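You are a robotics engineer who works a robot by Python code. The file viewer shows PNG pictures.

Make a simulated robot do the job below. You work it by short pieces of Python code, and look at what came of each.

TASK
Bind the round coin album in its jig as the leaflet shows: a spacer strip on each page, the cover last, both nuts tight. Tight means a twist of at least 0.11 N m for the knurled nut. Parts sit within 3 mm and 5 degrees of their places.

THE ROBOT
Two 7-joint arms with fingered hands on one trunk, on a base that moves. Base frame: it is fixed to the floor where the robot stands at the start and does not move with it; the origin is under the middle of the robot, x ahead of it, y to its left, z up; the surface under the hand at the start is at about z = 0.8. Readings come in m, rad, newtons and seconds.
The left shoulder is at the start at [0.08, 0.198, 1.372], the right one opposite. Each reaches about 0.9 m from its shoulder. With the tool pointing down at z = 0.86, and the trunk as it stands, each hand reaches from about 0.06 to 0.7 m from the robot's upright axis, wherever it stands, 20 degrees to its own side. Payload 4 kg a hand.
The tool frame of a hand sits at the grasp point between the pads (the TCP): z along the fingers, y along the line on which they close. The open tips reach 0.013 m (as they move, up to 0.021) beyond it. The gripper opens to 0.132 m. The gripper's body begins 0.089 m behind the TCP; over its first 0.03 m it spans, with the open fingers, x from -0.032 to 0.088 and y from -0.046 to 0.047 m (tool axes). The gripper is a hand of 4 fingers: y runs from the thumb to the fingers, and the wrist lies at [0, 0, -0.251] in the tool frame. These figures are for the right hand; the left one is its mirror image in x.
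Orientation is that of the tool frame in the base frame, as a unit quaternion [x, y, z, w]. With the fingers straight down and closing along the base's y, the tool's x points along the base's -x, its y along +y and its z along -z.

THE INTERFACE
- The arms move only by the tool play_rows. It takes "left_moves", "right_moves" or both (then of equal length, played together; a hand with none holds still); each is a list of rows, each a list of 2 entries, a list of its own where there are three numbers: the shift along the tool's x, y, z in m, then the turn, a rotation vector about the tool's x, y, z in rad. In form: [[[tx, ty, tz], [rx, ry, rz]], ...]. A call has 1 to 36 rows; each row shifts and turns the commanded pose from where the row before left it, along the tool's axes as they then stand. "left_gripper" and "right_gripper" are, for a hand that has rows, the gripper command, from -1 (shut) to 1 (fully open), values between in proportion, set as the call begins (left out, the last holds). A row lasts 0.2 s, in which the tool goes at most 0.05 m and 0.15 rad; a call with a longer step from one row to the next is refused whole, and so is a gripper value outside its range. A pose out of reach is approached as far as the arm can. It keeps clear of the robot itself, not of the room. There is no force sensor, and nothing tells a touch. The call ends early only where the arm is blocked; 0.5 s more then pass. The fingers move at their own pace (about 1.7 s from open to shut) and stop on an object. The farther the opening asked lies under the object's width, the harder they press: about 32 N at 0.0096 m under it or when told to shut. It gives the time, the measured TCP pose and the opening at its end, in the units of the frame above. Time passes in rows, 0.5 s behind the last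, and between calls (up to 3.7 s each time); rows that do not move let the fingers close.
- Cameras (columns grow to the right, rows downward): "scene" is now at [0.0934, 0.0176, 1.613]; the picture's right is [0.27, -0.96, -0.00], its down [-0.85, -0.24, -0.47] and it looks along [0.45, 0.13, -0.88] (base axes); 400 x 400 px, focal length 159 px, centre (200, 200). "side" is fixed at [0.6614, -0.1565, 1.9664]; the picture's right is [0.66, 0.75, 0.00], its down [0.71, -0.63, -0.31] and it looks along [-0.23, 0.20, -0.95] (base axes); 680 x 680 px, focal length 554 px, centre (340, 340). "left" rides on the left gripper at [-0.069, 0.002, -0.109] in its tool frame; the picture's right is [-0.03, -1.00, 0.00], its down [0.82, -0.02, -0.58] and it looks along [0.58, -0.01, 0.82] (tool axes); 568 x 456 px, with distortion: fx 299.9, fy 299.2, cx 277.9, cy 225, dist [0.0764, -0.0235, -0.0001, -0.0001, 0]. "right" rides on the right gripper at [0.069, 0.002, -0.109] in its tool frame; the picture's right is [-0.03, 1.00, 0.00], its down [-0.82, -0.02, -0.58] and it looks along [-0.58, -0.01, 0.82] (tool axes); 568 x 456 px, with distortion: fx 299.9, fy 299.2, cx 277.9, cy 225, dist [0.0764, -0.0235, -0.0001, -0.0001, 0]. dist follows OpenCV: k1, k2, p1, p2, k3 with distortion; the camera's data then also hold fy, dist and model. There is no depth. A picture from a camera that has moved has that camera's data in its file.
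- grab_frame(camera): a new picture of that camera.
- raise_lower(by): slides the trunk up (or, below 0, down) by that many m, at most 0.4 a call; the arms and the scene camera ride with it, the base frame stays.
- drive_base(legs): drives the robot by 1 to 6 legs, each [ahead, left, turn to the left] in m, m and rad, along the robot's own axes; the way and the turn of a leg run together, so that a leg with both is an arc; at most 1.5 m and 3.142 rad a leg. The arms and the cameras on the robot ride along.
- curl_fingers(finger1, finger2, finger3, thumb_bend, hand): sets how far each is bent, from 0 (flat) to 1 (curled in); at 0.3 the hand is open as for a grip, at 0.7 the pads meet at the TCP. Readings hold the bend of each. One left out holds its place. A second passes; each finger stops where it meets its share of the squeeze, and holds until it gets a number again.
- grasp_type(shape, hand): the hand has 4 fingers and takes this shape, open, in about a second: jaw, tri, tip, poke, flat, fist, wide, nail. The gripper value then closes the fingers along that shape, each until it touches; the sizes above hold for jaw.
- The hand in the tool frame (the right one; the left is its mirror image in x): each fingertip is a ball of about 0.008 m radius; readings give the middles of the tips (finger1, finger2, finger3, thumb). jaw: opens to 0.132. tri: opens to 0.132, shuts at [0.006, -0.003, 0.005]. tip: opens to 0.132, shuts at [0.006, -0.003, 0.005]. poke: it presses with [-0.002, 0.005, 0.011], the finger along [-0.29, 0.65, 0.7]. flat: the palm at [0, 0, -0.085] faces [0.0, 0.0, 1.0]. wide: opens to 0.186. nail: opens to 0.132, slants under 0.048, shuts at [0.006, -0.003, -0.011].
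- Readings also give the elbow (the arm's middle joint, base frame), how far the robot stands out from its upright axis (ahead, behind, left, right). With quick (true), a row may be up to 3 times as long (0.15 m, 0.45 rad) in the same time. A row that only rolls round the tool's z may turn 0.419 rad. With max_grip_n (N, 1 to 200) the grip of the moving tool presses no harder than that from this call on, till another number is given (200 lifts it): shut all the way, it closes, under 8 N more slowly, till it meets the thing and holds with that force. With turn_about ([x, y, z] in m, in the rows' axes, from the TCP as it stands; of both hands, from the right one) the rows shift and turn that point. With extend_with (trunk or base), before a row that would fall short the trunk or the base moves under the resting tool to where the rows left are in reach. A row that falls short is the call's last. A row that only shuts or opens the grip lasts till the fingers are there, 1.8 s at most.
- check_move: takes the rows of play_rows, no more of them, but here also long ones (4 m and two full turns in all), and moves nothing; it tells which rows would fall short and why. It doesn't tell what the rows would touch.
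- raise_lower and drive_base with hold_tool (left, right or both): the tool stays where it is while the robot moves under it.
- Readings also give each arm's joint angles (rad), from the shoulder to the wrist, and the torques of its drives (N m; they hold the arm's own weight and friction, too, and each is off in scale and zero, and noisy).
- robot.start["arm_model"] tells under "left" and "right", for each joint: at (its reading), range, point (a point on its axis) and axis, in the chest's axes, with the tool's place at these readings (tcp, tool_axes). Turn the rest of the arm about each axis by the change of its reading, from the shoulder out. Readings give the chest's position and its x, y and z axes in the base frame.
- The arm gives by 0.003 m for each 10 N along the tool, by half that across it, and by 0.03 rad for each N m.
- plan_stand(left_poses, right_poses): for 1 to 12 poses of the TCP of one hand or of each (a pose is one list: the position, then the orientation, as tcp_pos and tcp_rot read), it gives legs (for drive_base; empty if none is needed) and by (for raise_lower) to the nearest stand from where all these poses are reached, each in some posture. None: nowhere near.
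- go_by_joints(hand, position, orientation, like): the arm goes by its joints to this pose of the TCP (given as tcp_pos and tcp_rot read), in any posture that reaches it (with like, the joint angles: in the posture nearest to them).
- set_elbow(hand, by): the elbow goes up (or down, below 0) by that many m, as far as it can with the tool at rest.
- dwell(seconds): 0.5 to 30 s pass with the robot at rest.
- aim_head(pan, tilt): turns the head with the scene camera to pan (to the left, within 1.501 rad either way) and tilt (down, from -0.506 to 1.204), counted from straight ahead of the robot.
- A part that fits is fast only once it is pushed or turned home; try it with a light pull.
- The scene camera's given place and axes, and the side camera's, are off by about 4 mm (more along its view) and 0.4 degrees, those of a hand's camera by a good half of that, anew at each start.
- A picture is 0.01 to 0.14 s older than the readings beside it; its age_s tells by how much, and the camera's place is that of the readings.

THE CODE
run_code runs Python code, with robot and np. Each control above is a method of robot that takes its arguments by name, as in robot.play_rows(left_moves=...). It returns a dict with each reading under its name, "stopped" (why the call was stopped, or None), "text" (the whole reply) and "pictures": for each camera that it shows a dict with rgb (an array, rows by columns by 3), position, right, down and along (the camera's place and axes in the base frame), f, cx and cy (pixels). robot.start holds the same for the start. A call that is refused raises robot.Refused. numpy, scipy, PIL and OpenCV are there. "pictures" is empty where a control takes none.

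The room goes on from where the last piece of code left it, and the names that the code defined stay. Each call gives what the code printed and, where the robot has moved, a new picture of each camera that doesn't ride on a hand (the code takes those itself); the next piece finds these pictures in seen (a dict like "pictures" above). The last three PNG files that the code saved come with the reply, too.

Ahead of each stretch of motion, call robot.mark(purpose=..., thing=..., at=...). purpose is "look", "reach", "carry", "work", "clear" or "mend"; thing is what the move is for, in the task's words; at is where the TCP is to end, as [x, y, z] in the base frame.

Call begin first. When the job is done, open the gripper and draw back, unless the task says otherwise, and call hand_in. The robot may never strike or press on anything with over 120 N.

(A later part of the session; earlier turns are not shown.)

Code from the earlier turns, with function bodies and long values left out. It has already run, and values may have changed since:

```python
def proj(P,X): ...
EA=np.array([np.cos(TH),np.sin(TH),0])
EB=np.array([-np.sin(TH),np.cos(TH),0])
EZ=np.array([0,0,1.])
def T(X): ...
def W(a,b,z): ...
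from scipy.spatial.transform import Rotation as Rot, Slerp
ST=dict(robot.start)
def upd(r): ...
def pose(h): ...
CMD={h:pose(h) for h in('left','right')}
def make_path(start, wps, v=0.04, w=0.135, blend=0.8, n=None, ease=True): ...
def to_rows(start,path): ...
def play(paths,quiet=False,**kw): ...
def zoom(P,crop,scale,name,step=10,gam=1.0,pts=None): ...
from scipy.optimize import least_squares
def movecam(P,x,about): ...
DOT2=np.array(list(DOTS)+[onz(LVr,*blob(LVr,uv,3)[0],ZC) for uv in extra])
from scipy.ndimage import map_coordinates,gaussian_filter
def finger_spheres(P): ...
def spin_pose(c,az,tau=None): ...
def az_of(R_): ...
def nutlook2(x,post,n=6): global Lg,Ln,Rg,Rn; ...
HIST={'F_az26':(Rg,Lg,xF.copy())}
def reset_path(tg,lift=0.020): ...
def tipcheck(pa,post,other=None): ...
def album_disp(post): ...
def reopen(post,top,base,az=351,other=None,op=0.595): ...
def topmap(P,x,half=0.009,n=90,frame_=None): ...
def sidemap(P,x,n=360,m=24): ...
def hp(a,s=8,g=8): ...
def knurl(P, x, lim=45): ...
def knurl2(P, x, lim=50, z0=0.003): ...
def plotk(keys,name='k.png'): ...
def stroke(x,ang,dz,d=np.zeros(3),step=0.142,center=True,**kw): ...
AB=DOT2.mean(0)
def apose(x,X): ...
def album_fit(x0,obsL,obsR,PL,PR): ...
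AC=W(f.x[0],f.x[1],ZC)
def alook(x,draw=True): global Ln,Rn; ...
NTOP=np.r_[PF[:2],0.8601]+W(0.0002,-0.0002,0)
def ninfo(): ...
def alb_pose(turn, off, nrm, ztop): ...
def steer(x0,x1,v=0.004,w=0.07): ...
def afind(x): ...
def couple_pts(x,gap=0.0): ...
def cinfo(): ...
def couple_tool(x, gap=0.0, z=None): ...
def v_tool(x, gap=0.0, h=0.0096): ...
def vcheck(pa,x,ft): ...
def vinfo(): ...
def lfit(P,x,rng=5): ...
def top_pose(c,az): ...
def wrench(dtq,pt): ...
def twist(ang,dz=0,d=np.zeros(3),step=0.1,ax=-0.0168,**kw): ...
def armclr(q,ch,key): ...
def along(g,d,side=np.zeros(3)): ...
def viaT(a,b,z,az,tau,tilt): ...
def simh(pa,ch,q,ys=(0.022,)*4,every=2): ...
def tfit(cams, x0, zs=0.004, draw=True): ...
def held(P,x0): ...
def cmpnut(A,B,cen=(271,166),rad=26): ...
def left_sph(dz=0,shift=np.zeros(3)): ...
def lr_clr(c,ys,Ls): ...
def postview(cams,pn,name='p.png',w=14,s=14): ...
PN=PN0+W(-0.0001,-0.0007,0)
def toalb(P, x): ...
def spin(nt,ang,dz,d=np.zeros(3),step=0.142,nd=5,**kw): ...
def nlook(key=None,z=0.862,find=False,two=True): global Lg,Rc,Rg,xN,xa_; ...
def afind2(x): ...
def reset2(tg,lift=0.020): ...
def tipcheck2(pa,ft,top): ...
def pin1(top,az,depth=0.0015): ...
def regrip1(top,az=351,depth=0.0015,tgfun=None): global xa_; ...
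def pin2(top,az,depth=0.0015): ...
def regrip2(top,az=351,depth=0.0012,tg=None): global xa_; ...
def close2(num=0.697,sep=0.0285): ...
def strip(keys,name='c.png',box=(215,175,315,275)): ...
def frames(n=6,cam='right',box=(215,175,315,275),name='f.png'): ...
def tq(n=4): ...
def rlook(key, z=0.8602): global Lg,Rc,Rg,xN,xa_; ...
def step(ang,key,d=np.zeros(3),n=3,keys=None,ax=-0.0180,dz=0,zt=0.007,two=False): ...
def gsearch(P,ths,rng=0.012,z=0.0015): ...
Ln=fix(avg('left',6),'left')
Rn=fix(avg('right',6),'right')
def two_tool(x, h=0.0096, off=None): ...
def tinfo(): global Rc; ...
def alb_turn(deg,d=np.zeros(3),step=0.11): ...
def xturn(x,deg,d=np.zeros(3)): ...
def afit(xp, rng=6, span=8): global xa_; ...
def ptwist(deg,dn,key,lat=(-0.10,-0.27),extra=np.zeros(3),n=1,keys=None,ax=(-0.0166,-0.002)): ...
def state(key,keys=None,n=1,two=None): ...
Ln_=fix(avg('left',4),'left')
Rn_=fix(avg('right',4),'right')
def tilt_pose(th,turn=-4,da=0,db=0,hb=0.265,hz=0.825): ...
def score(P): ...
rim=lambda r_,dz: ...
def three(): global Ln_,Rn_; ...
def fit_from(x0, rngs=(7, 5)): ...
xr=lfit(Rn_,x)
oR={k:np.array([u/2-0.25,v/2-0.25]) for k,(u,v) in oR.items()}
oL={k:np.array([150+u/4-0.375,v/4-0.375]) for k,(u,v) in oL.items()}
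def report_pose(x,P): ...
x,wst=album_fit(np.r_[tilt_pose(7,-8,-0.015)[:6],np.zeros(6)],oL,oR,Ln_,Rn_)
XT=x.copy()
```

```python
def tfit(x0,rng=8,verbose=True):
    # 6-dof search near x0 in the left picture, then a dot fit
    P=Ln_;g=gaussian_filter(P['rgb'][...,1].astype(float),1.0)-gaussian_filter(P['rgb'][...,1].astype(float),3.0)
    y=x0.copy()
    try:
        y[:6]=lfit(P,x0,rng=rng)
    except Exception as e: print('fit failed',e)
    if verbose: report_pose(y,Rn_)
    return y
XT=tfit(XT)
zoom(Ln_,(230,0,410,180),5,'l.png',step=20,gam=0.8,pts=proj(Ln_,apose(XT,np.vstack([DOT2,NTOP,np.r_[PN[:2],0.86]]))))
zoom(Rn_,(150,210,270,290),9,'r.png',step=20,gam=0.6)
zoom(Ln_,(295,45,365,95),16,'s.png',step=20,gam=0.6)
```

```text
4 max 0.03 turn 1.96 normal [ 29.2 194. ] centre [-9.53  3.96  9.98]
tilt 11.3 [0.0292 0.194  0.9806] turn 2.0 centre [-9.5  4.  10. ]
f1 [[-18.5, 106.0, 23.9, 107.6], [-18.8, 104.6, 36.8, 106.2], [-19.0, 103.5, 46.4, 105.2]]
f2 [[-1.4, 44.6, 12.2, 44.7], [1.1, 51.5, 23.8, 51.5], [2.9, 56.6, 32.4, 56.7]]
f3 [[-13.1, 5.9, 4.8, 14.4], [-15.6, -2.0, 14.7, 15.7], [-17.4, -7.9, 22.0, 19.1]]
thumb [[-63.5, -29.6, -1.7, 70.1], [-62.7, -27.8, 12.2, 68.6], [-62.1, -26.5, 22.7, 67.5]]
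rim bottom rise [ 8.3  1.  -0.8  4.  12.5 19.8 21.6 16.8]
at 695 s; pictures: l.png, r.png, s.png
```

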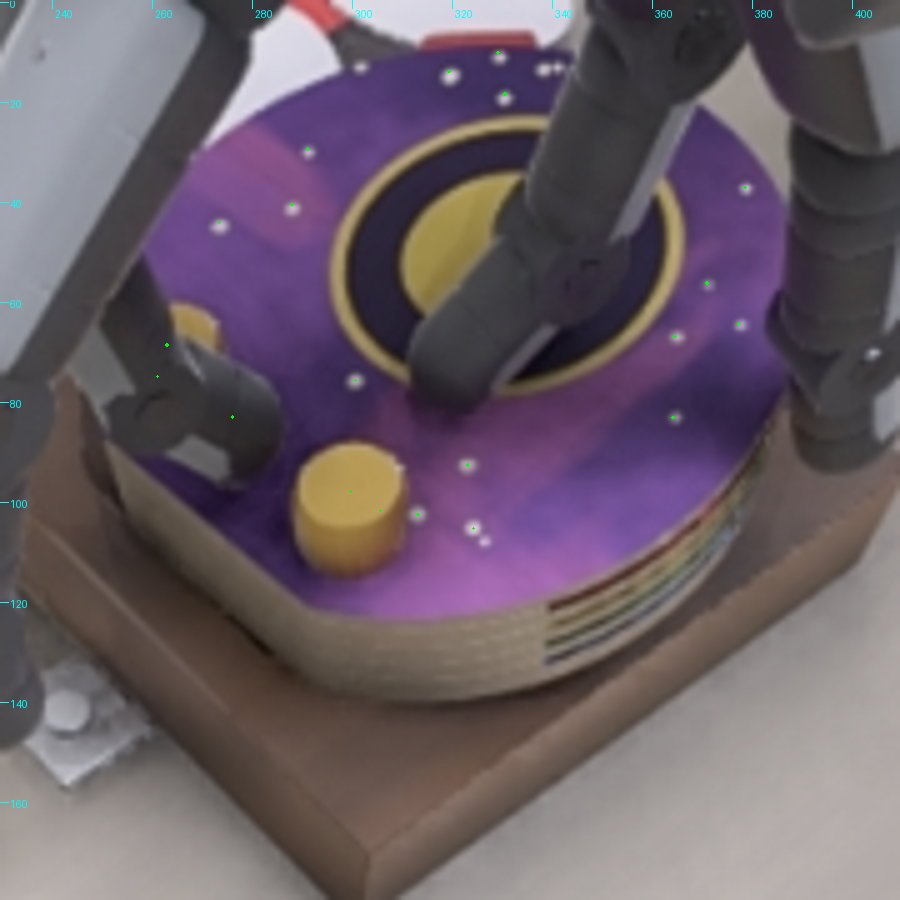

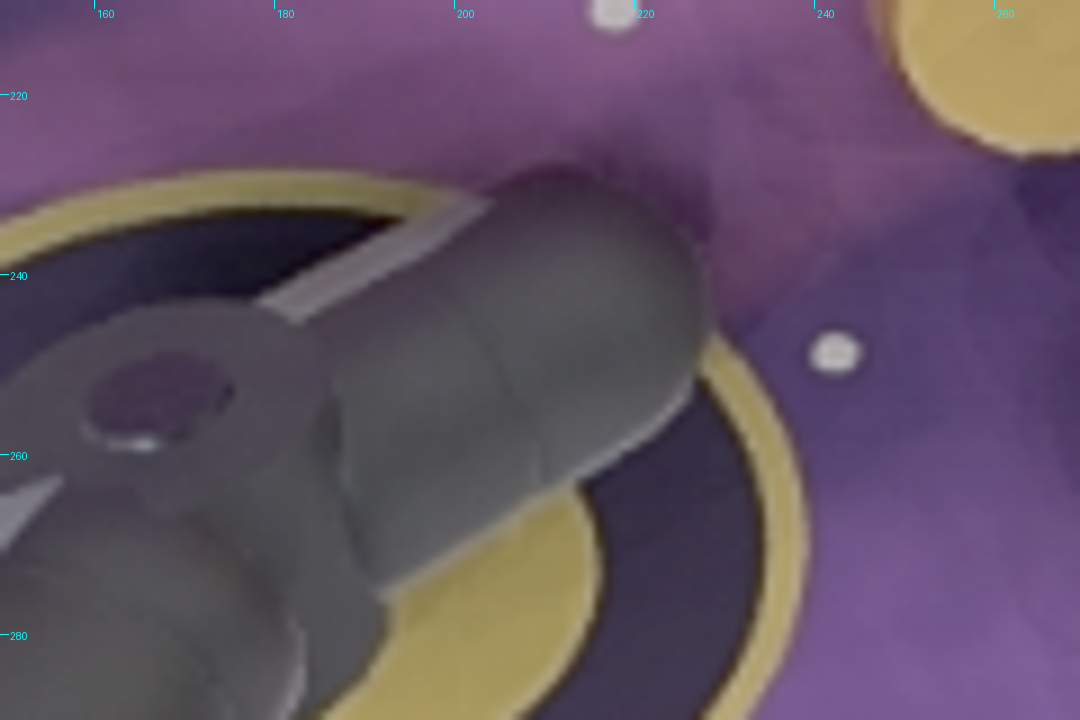

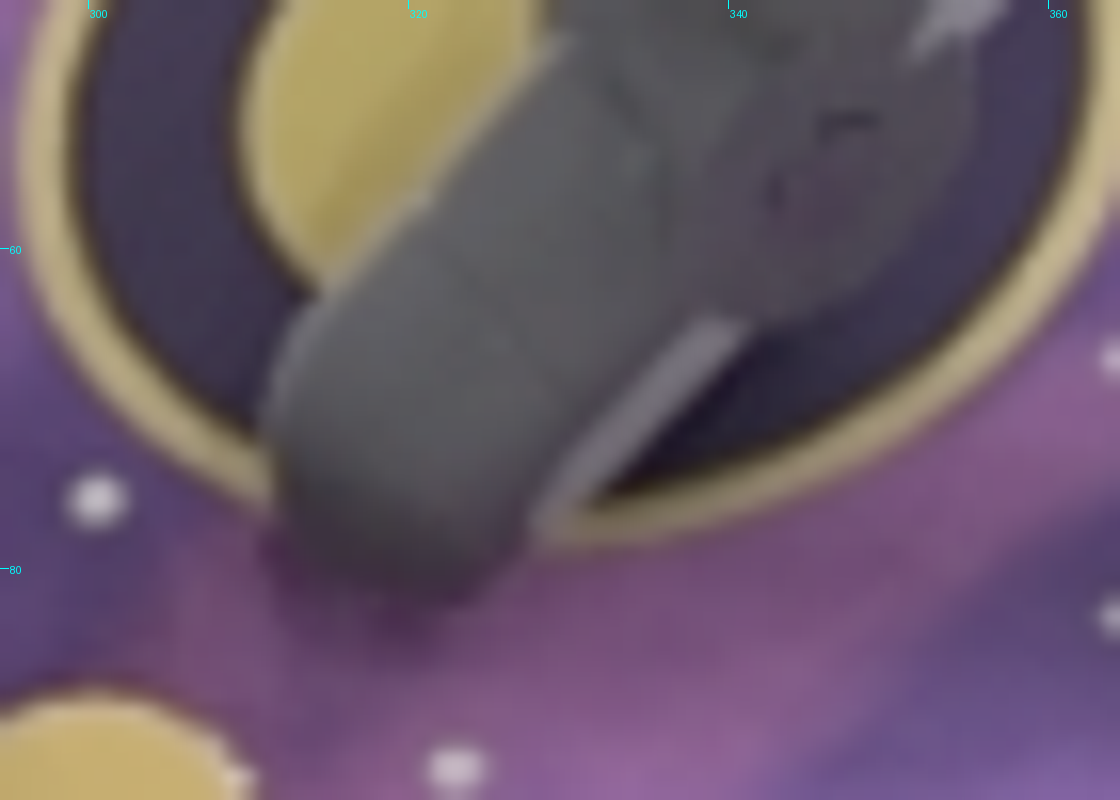

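```python
p,R_=pose('right')
robot.mark(purpose='mend',thing='album cover',at=[float(v) for v in p])
r=upd(robot.curl_fingers(finger3=0.42,hand='right'))
print(r['stopped'],ST['right_bend'],np.round(1000*np.array(ST['right_fingertips']),1).tolist(),ST['right_joint torques'],ST['time'])
three()
```

```text
None [0.36, 0.69, 0.41, 0.32] [[18.3, 64.1, 5.2], [-17.4, 10.0, 5.9], [-17.7, -55.2, 3.7], [17.9, -78.9, 2.4]] [1.24, 14.54, 11.62, 6.91, -0.09, 0.66, -0.21] 696.0
at 698 s; pictures: scene, side, l.png, r.png, s.png
```

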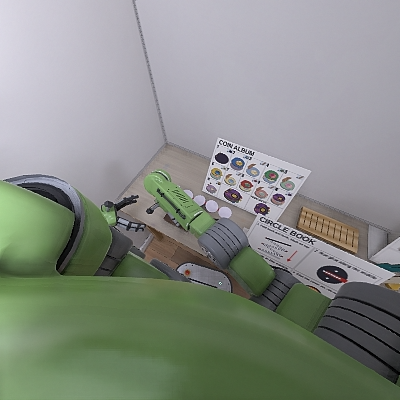

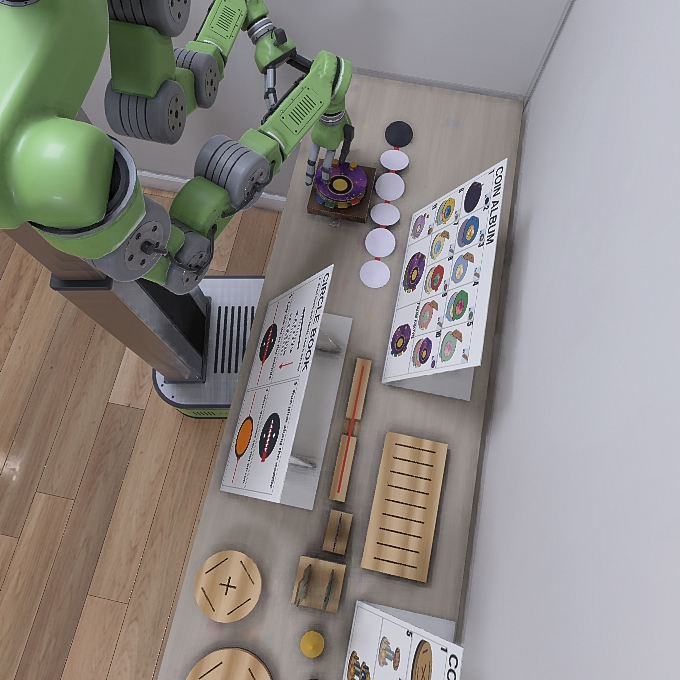

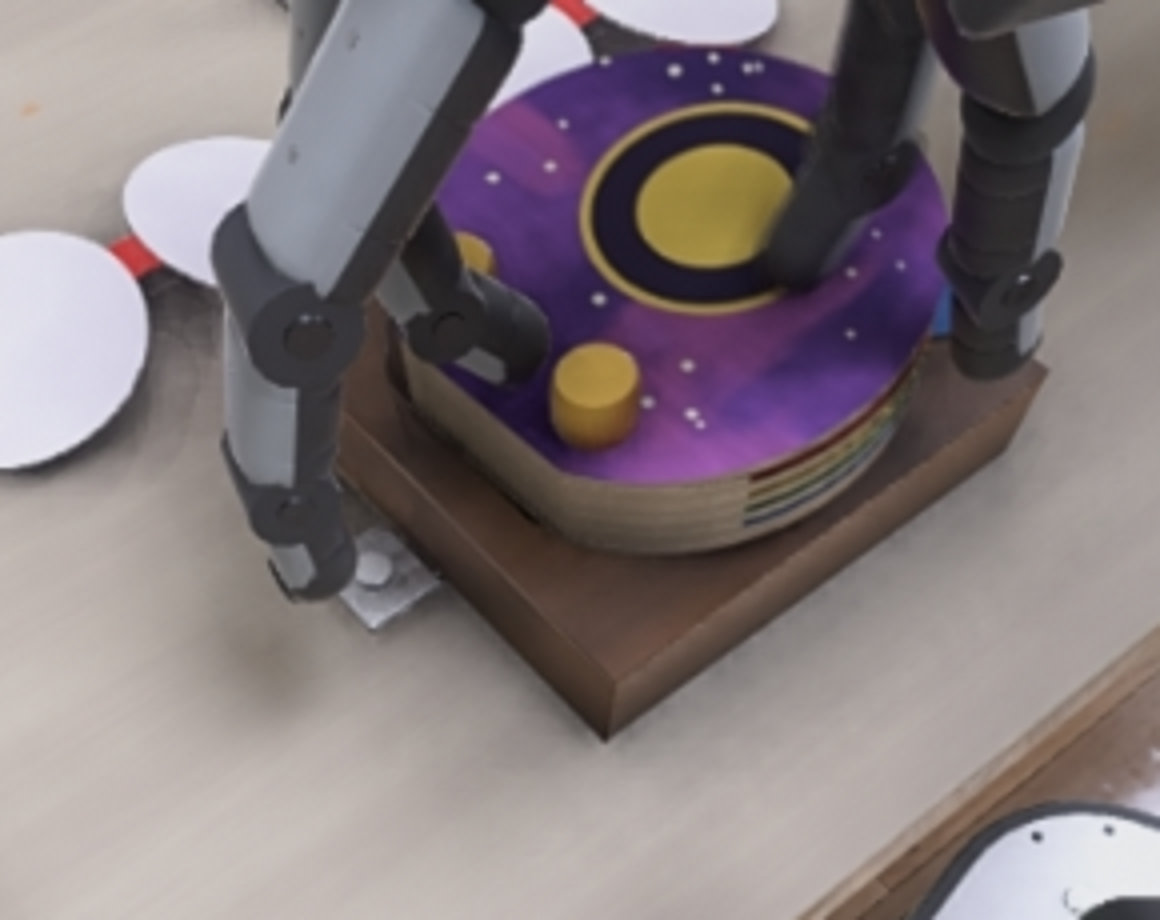

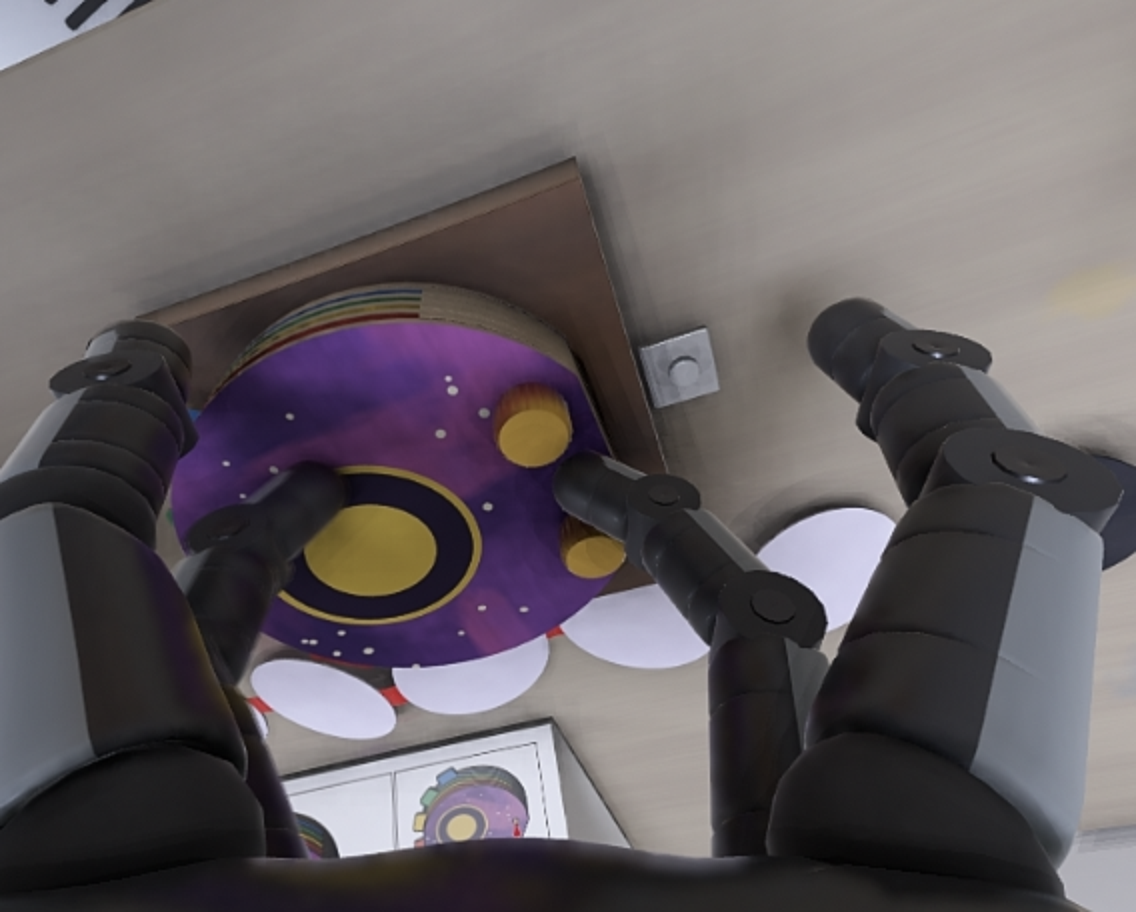

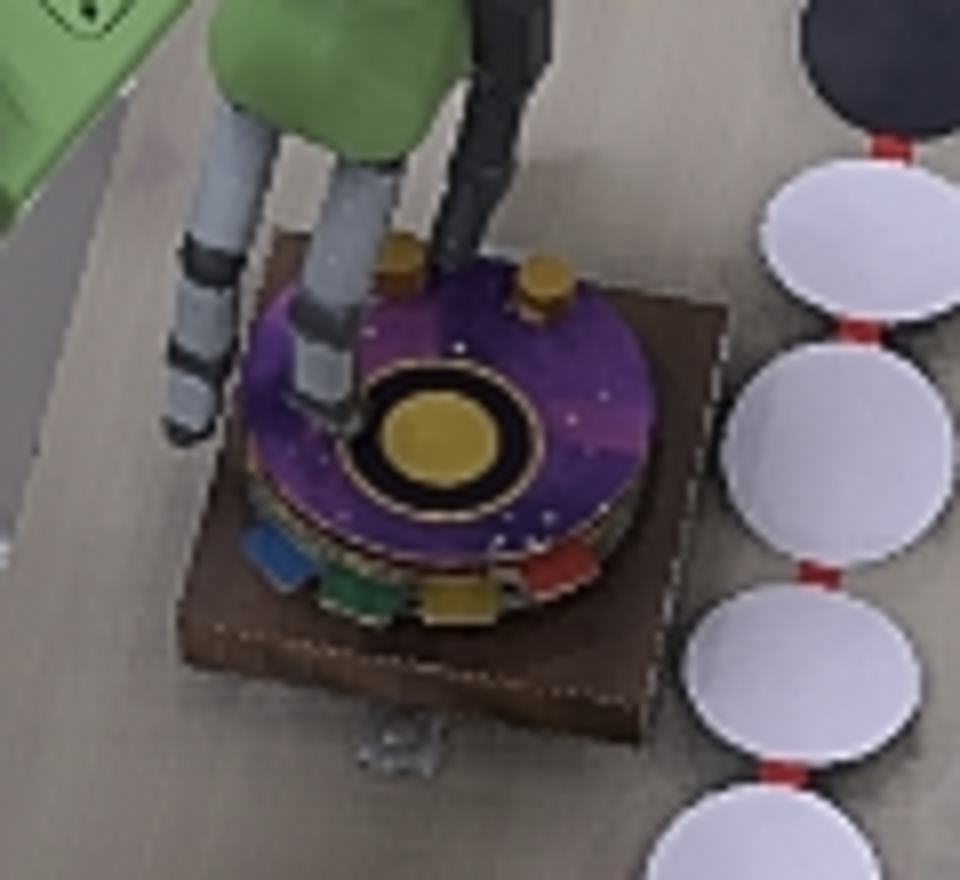

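```python
from scipy.optimize import minimize
def dots_of(P):
    im=P['rgb'].astype(float);g=gaussian_filter(im[...,1],0.9)-gaussian_filter(im[...,1],2.6)
    from scipy.ndimage import maximum_filter
    m=(g==maximum_filter(g,5))&(g>6);vv,uu=np.nonzero(m);out=[]
    bg=gaussian_filter(im,(4,4,0))
    for v,u in zip(vv,uu):
        if v<3 or u<3 or v>=g.shape[0]-3 or u>=g.shape[1]-3: continue
        b=bg[v,u]
        if not (b[2]>b[1]*1.12 and b[0]>b[1]*1.0): continue
        w=np.clip(g[v-2:v+3,u-2:u+3],0,None)**1.5;yy,xx=np.mgrid[-2:3,-2:3]
        out.append((u+(w*xx).sum()/w.sum(),v+(w*yy).sum()/w.sum()))
    return np.array(out)
def autofit(x0,PL,PR,ntry=60,sr=0.05,st=0.006,seed=0):
    DL,DR=dots_of(PL),dots_of(PR);rs=np.random.RandomState(seed);best=(-1,None)
    def match(P,D,x,tol):
        uv=proj(P,apose(x,DOT2));d=np.linalg.norm(uv[:,None]-D[None],axis=2);j=d.argmin(1);dd=d.min(1)
        return {i:D[j[i]] for i in range(len(uv)) if dd[i]<tol and d[:,j[i]].argmin()==i}
    for k in range(ntry):
        x=x0.copy()
        if k: x[:3]+=rs.randn(3)*sr;x[3:6]+=apose(x0,AC)-apose(x,AC)+rs.randn(3)*st*0.6
        ok=True
        for tol in (8,5,3,1.5):
            o=match(PL,DL,x,tol)
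            if len(o)<5: ok=False;break
            f=least_squares(lambda y:((proj(PL,apose(y,DOT2[list(o)]))-np.array(list(o.values())))/0.5).ravel(),x[:6],x_scale=0.001,loss='cauchy',max_nfev=25);x[:6]=f.x
        if not ok: continue
        s=len(match(PL,DL,x,0.8))
        if s>best[0]: best=(s,x.copy())
        if s>=15: break
    x=best[1];oL=match(PL,DL,x,0.9);PRc=movecam(PR,x[6:],AB)
    # right camera: find the image shift first
    uv=proj(PRc,apose(x,DOT2));bs=(-1,None)
    for du in np.arange(-10,10.1,1):
        for dv in np.arange(-10,10.1,1):
            s=(np.linalg.norm((uv+[du,dv])[:,None]-DR[None],axis=2).min(1)<2.2).sum()
            if s>bs[0]: bs=(s,(du,dv))
    d=np.linalg.norm((uv+bs[1])[:,None]-DR[None],axis=2);oR={i:DR[d[i].argmin()] for i in range(len(uv)) if d[i].min()<2.4}
    x,e=album_fit(x,oL,oR,PL,PR);print('dots',len(oL),len(oR),'max res %.1f'%e,'cam corr',np.round(1000*x[6:],1));return x
XT=autofit(XT,Ln_,Rn_);report_pose(XT,Rn_)
zoom(Ln_,(230,0,410,180),5,'l.png',step=20,gam=0.8,pts=proj(Ln_,apose(XT,np.vstack([DOT2,NTOP,np.r_[PN[:2],0.86]]))))
zoom(Ln_,(320,35,390,85),16,'s.png',step=20,gam=0.6)
```

```text
dots 14 15 max res 6.1 cam corr [ 1.1  2.7  1.4 -0.7 -1.   2.4]
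tilt 8.1 [0.0422 0.1345 0.99  ] turn 1.7 centre [-7.3  2.9  8.1]
f1 [[-20.8, 107.6, 19.2, 109.6], [-21.2, 106.7, 32.1, 108.8], [-21.6, 106.1, 41.8, 108.3]]
f2 [[-4.8, 45.3, 10.7, 45.6], [-2.3, 52.7, 21.9, 52.8], [-0.4, 58.3, 30.3, 58.3]]
f3 [[-25.9, -15.9, 3.1, 30.4], [-27.4, -19.9, 15.1, 33.9], [-28.5, -23.0, 24.1, 36.6]]
thumb [[-67.3, -26.4, 0.5, 72.3], [-66.9, -25.1, 14.2, 71.5], [-66.7, -24.1, 24.5, 70.9]]
rim bottom rise [ 5.6  1.   0.6  4.8 11.  15.7 16.  11.9]
at 698 s; pictures: l.png, s.png
```

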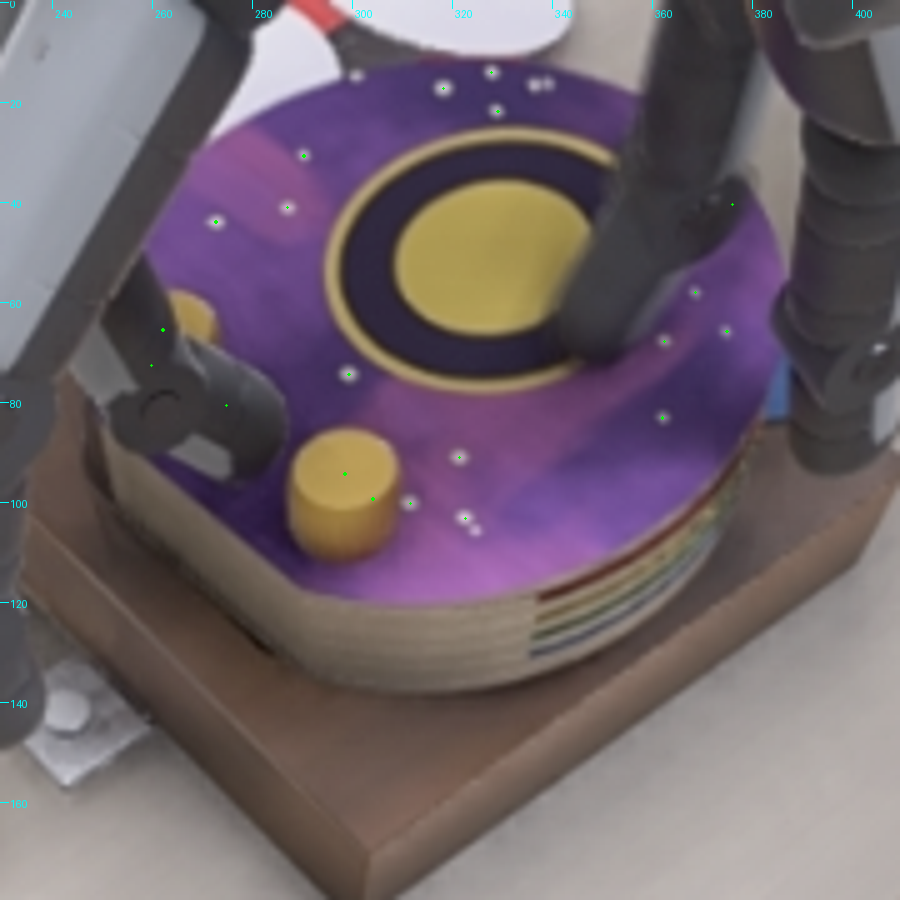

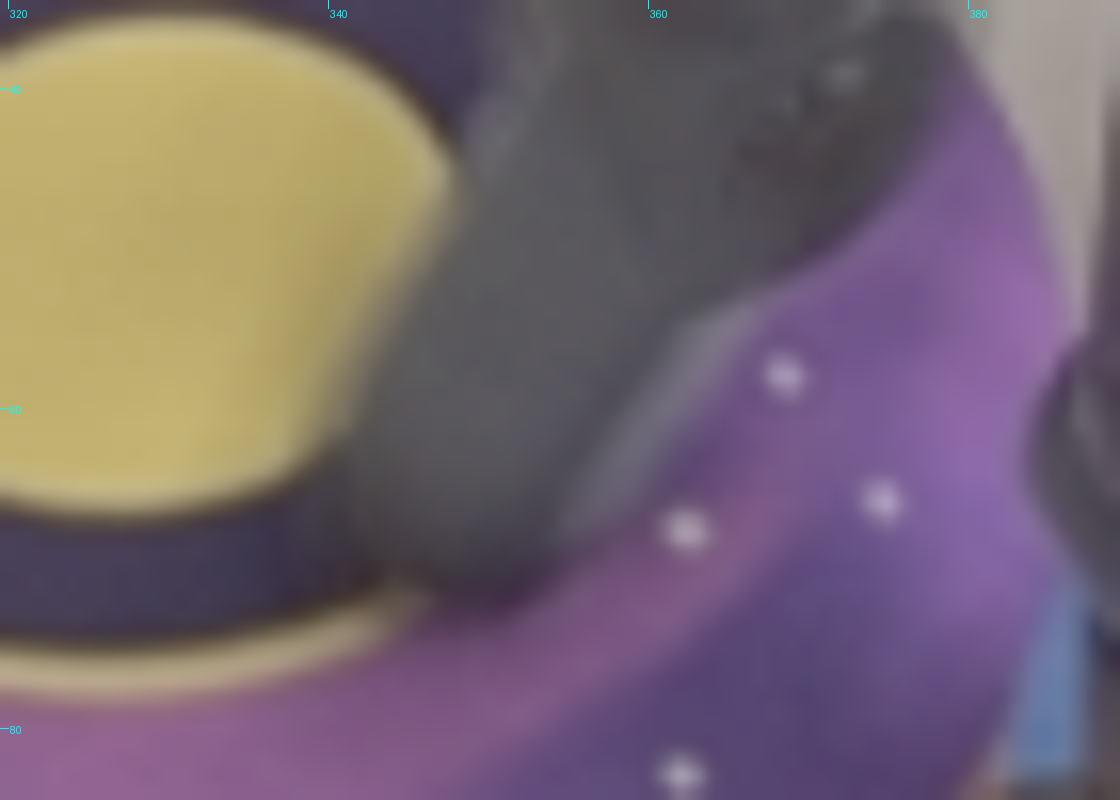

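```python
c0=CMD['right'];d=W(-0.0145,-0.0150,-0.004)
pa=make_path(c0,[(c0[0]+W(-0.002,-0.001,-0.003),c0[1],0.001),(c0[0]+d,c0[1],0.003)],blend=0.6)
print(len(pa),robot.check_move(right_moves=to_rows(c0,pa))['text'][:300])
robot.mark(purpose='mend',thing='album cover',at=[float(v) for v in pa[-1][0]])
r=play({'right':pa},right_gripper=1.0)
print(ST['right_shape'],ST['right_bend'],np.round(1000*np.array(ST['right_fingertips']),1).tolist(),ST['right_joint torques'])
three()
XT=autofit(XT,Ln_,Rn_);report_pose(XT,Rn_)
```

```text
12 every row is in reach
right fingertips at the last pose, as now bent (base frame): [[0.013, 0.392, 0.856], [0.065, 0.354, 0.855], [0.087, 0.291, 0.856], [0.061, 0.257, 0.857]]
left tab [0.1665 0.3508 0.9256] err mm [ 0.  -0.1  0. ] mrad [-2. -3. -3.] w 0.1323 q [ 1.34 -0.71  1.54  0.64  2.68  2.88  1.33] clr (0.042, 'wallL', 31)
right tab [0.2436 0.2394 0.8615] err mm [ 1.9 -0.  -1. ] mrad [-7. -9.  5.] w 0.1318 q [-1.03  0.17  1.18  0.13  0.54 -1.78  0.52] clr (0.105, 'table', 4)
t 705.7 chest [-0.0439 -0.058   1.3421]
jaw [0.3, 0.29, 0.29, 0.3] [[18.1, 73.4, 4.5], [-17.9, 73.6, 5.0], [-18.8, -75.3, 4.1], [17.8, -74.2, 4.2]] [0.97, 13.16, 12.68, 7.22, 0.09, -0.16, -0.01]
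dots 11 16 max res 0.8 cam corr [ 3.1  1.5  3.2 -1.5  0.5  1.2]
tilt 0.9 [-0.0129  0.0083  0.9999] turn 2.4 centre [-0.2 -0.   1.7]
f1 [[-35.6, 107.4, 9.2, 113.2], [-35.8, 106.8, 22.5, 112.6], [-35.9, 106.3, 32.4, 112.2]]
f2 [[-1.6, 95.6, 8.5, 95.6], [-1.8, 94.9, 21.8, 94.9], [-1.9, 94.4, 31.7, 94.4]]
f3 [[-50.6, -45.0, 7.0, 67.8], [-50.2, -44.0, 20.4, 66.8], [-49.9, -43.2, 30.4, 66.0]]
thumb [[-84.8, -31.7, 7.1, 90.5], [-84.5, -31.3, 20.5, 90.1], [-84.4, -31.0, 30.5, 89.9]]
rim bottom rise [2.4 1.8 1.1 0.8 0.9 1.5 2.2 2.5]
at 706 s; pictures: scene, side, l.png, r.png, s.png
```

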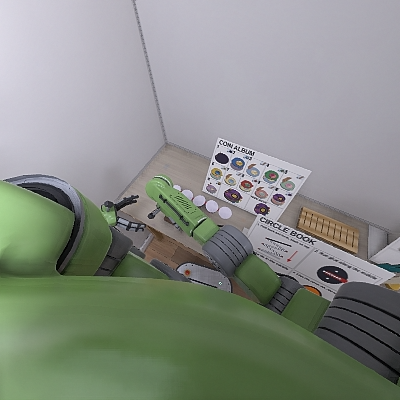

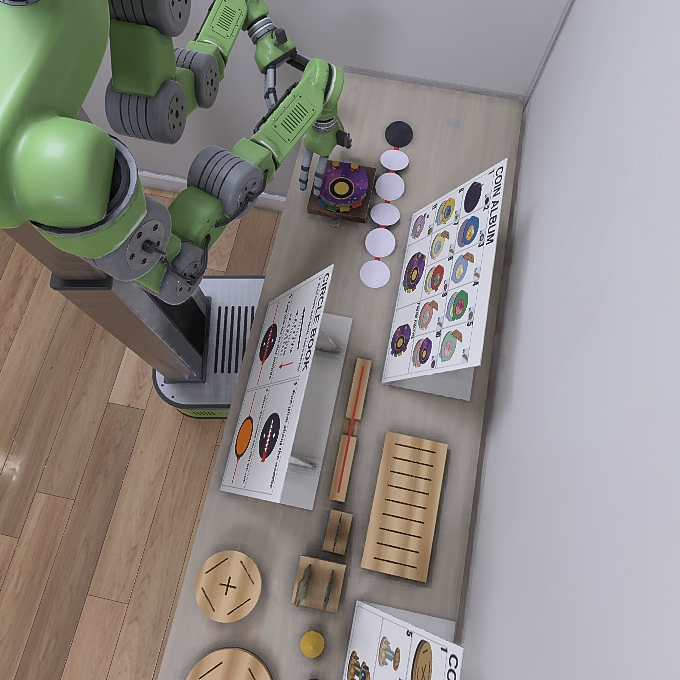

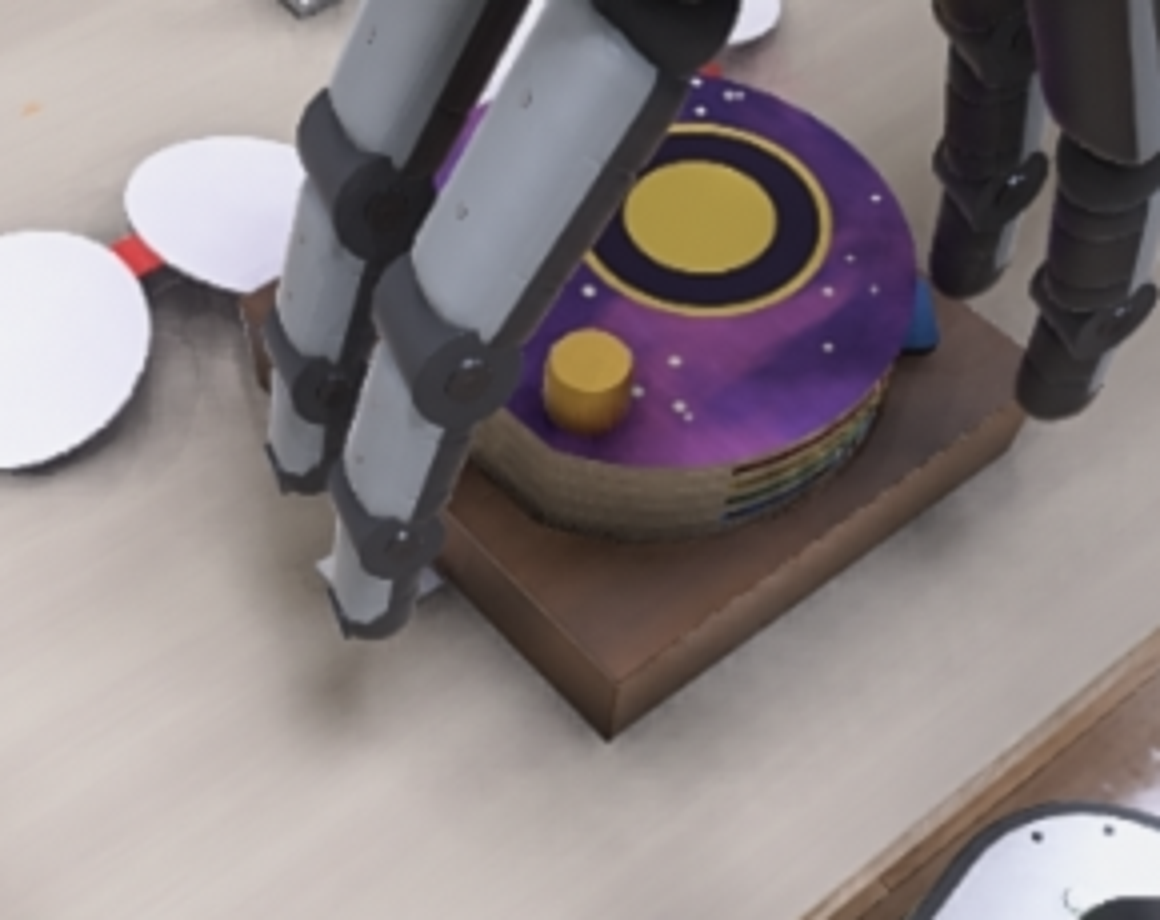

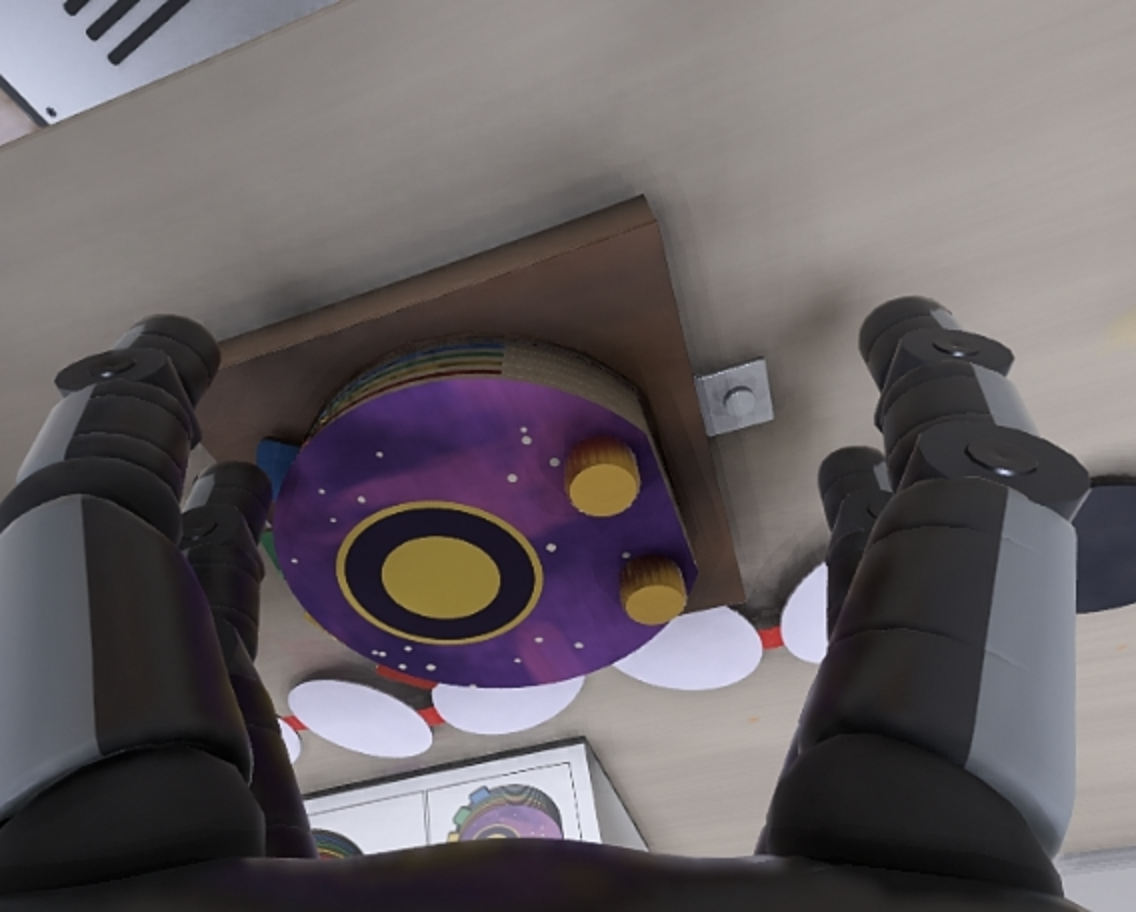

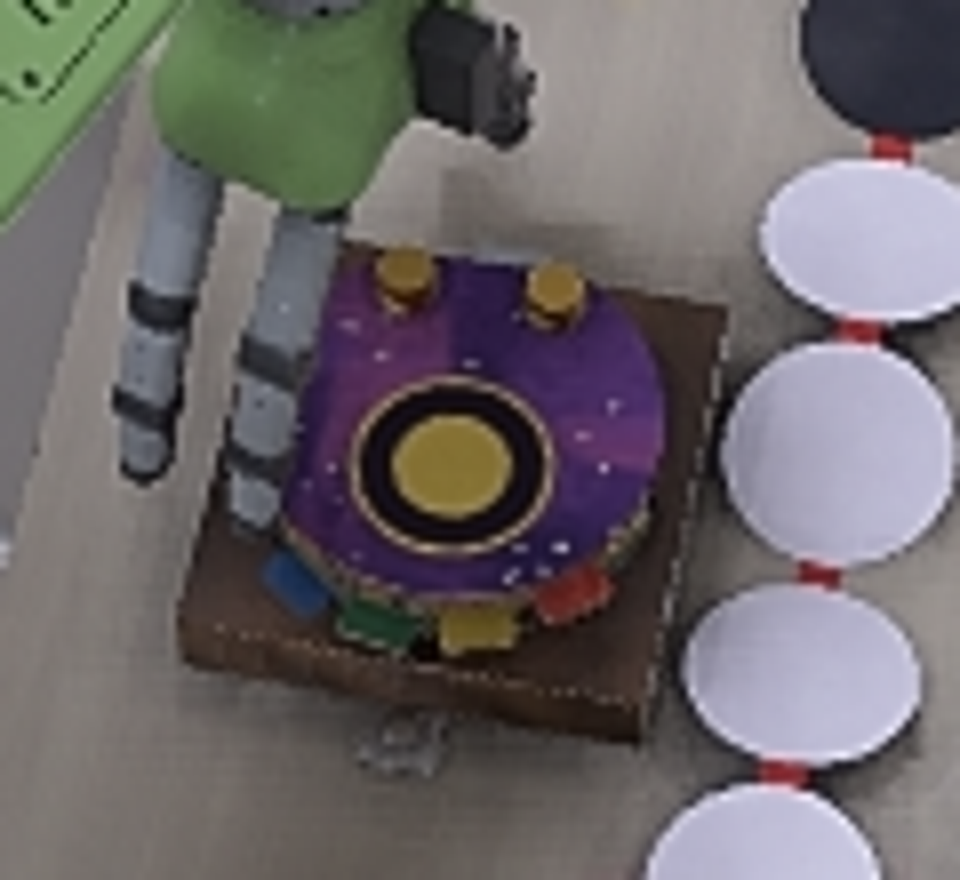

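```python
xa_=alook(XT,draw=False,rng=6);tinfo()
print(xa_)
Rc=movecam(Rn,xa_[6:],AB)
zoom(Rc,(120,150,380,350),4,'r.png',step=20,gam=0.7)
zoom(Ln,(250,40,400,150),7,'l.png',step=20,gam=0.7)
print(list(HIST.keys()))
```

```text
dots 11 16 worst 0.85 | turn 2.37 deg normal mrad [-11.3   9.8] centre - nominal mm [-0.08 -0.22  1.47] | centre in tool [-0.0515 -0.0161  0.0119] tq [0.97, 13.16, 12.68, 7.22, 0.09, -0.16, -0.01] w 0.1318
az 162.8 nut tops in tool mm: near [-17.3  13.4   1.4] far [-58.6  28.7   1.4] tips over cover [9.2 8.5 7.1 7.2] off [ 1.3  1.  -0.6]
[-0.0014 -0.0149  0.0412  0.0002 -0.0002  0.0015  0.0002  0.0019  0.0017 -0.0013  0.0005  0.0011]
['F_az26', 'F_start2', 'F_grip2', 'F_end2', 'F_start3', 'F_grip3', 'F_mid3', 'F_end3', 'F_start4', 'F_grip4', 'F_start4b', 'F_grip4b', 'F_4a', 'F_4b', 'F_4c', 'F_start5', 'F_grip5', 'F_5a', 'F_5b', 'F_t0', 'F_t1', 'F_t2', 'F_t3', 'F_t4', 'F_t5', 'F_t6', 'N_0', 'N_1a', 'N_1b', 'N_2s', 'N_2g', 'N_2a', 'N_2r', 'N_3s', 'N_3g', 'N_3a', 'N_3b', 'N_4s', 'N_4g', 'N_4a', 'N_4b', 'N_5s', 'N_t0', 'N_t1', 'N_t2', 'N_t3', 'N_t4', 'N_t5', 'N_t6', 'N_t7', 'N_t8', 'N_t9', 'N_t10', 'N_t11', 'N_t12', 'N_t13', 'N_t14', 'two_hover', 'N_u0', 'N_u1', 'N_u2', 'N_u3', 'N_u4', 'N_u5', 'N_u6', 'N_u7', 'N_u8', 'N_u9', 'N_u10', 'N_u11', 'N_u12', 'N_u13', 'N_u14', 'N_u15']
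at 706 s; pictures: r.png, l.png
```

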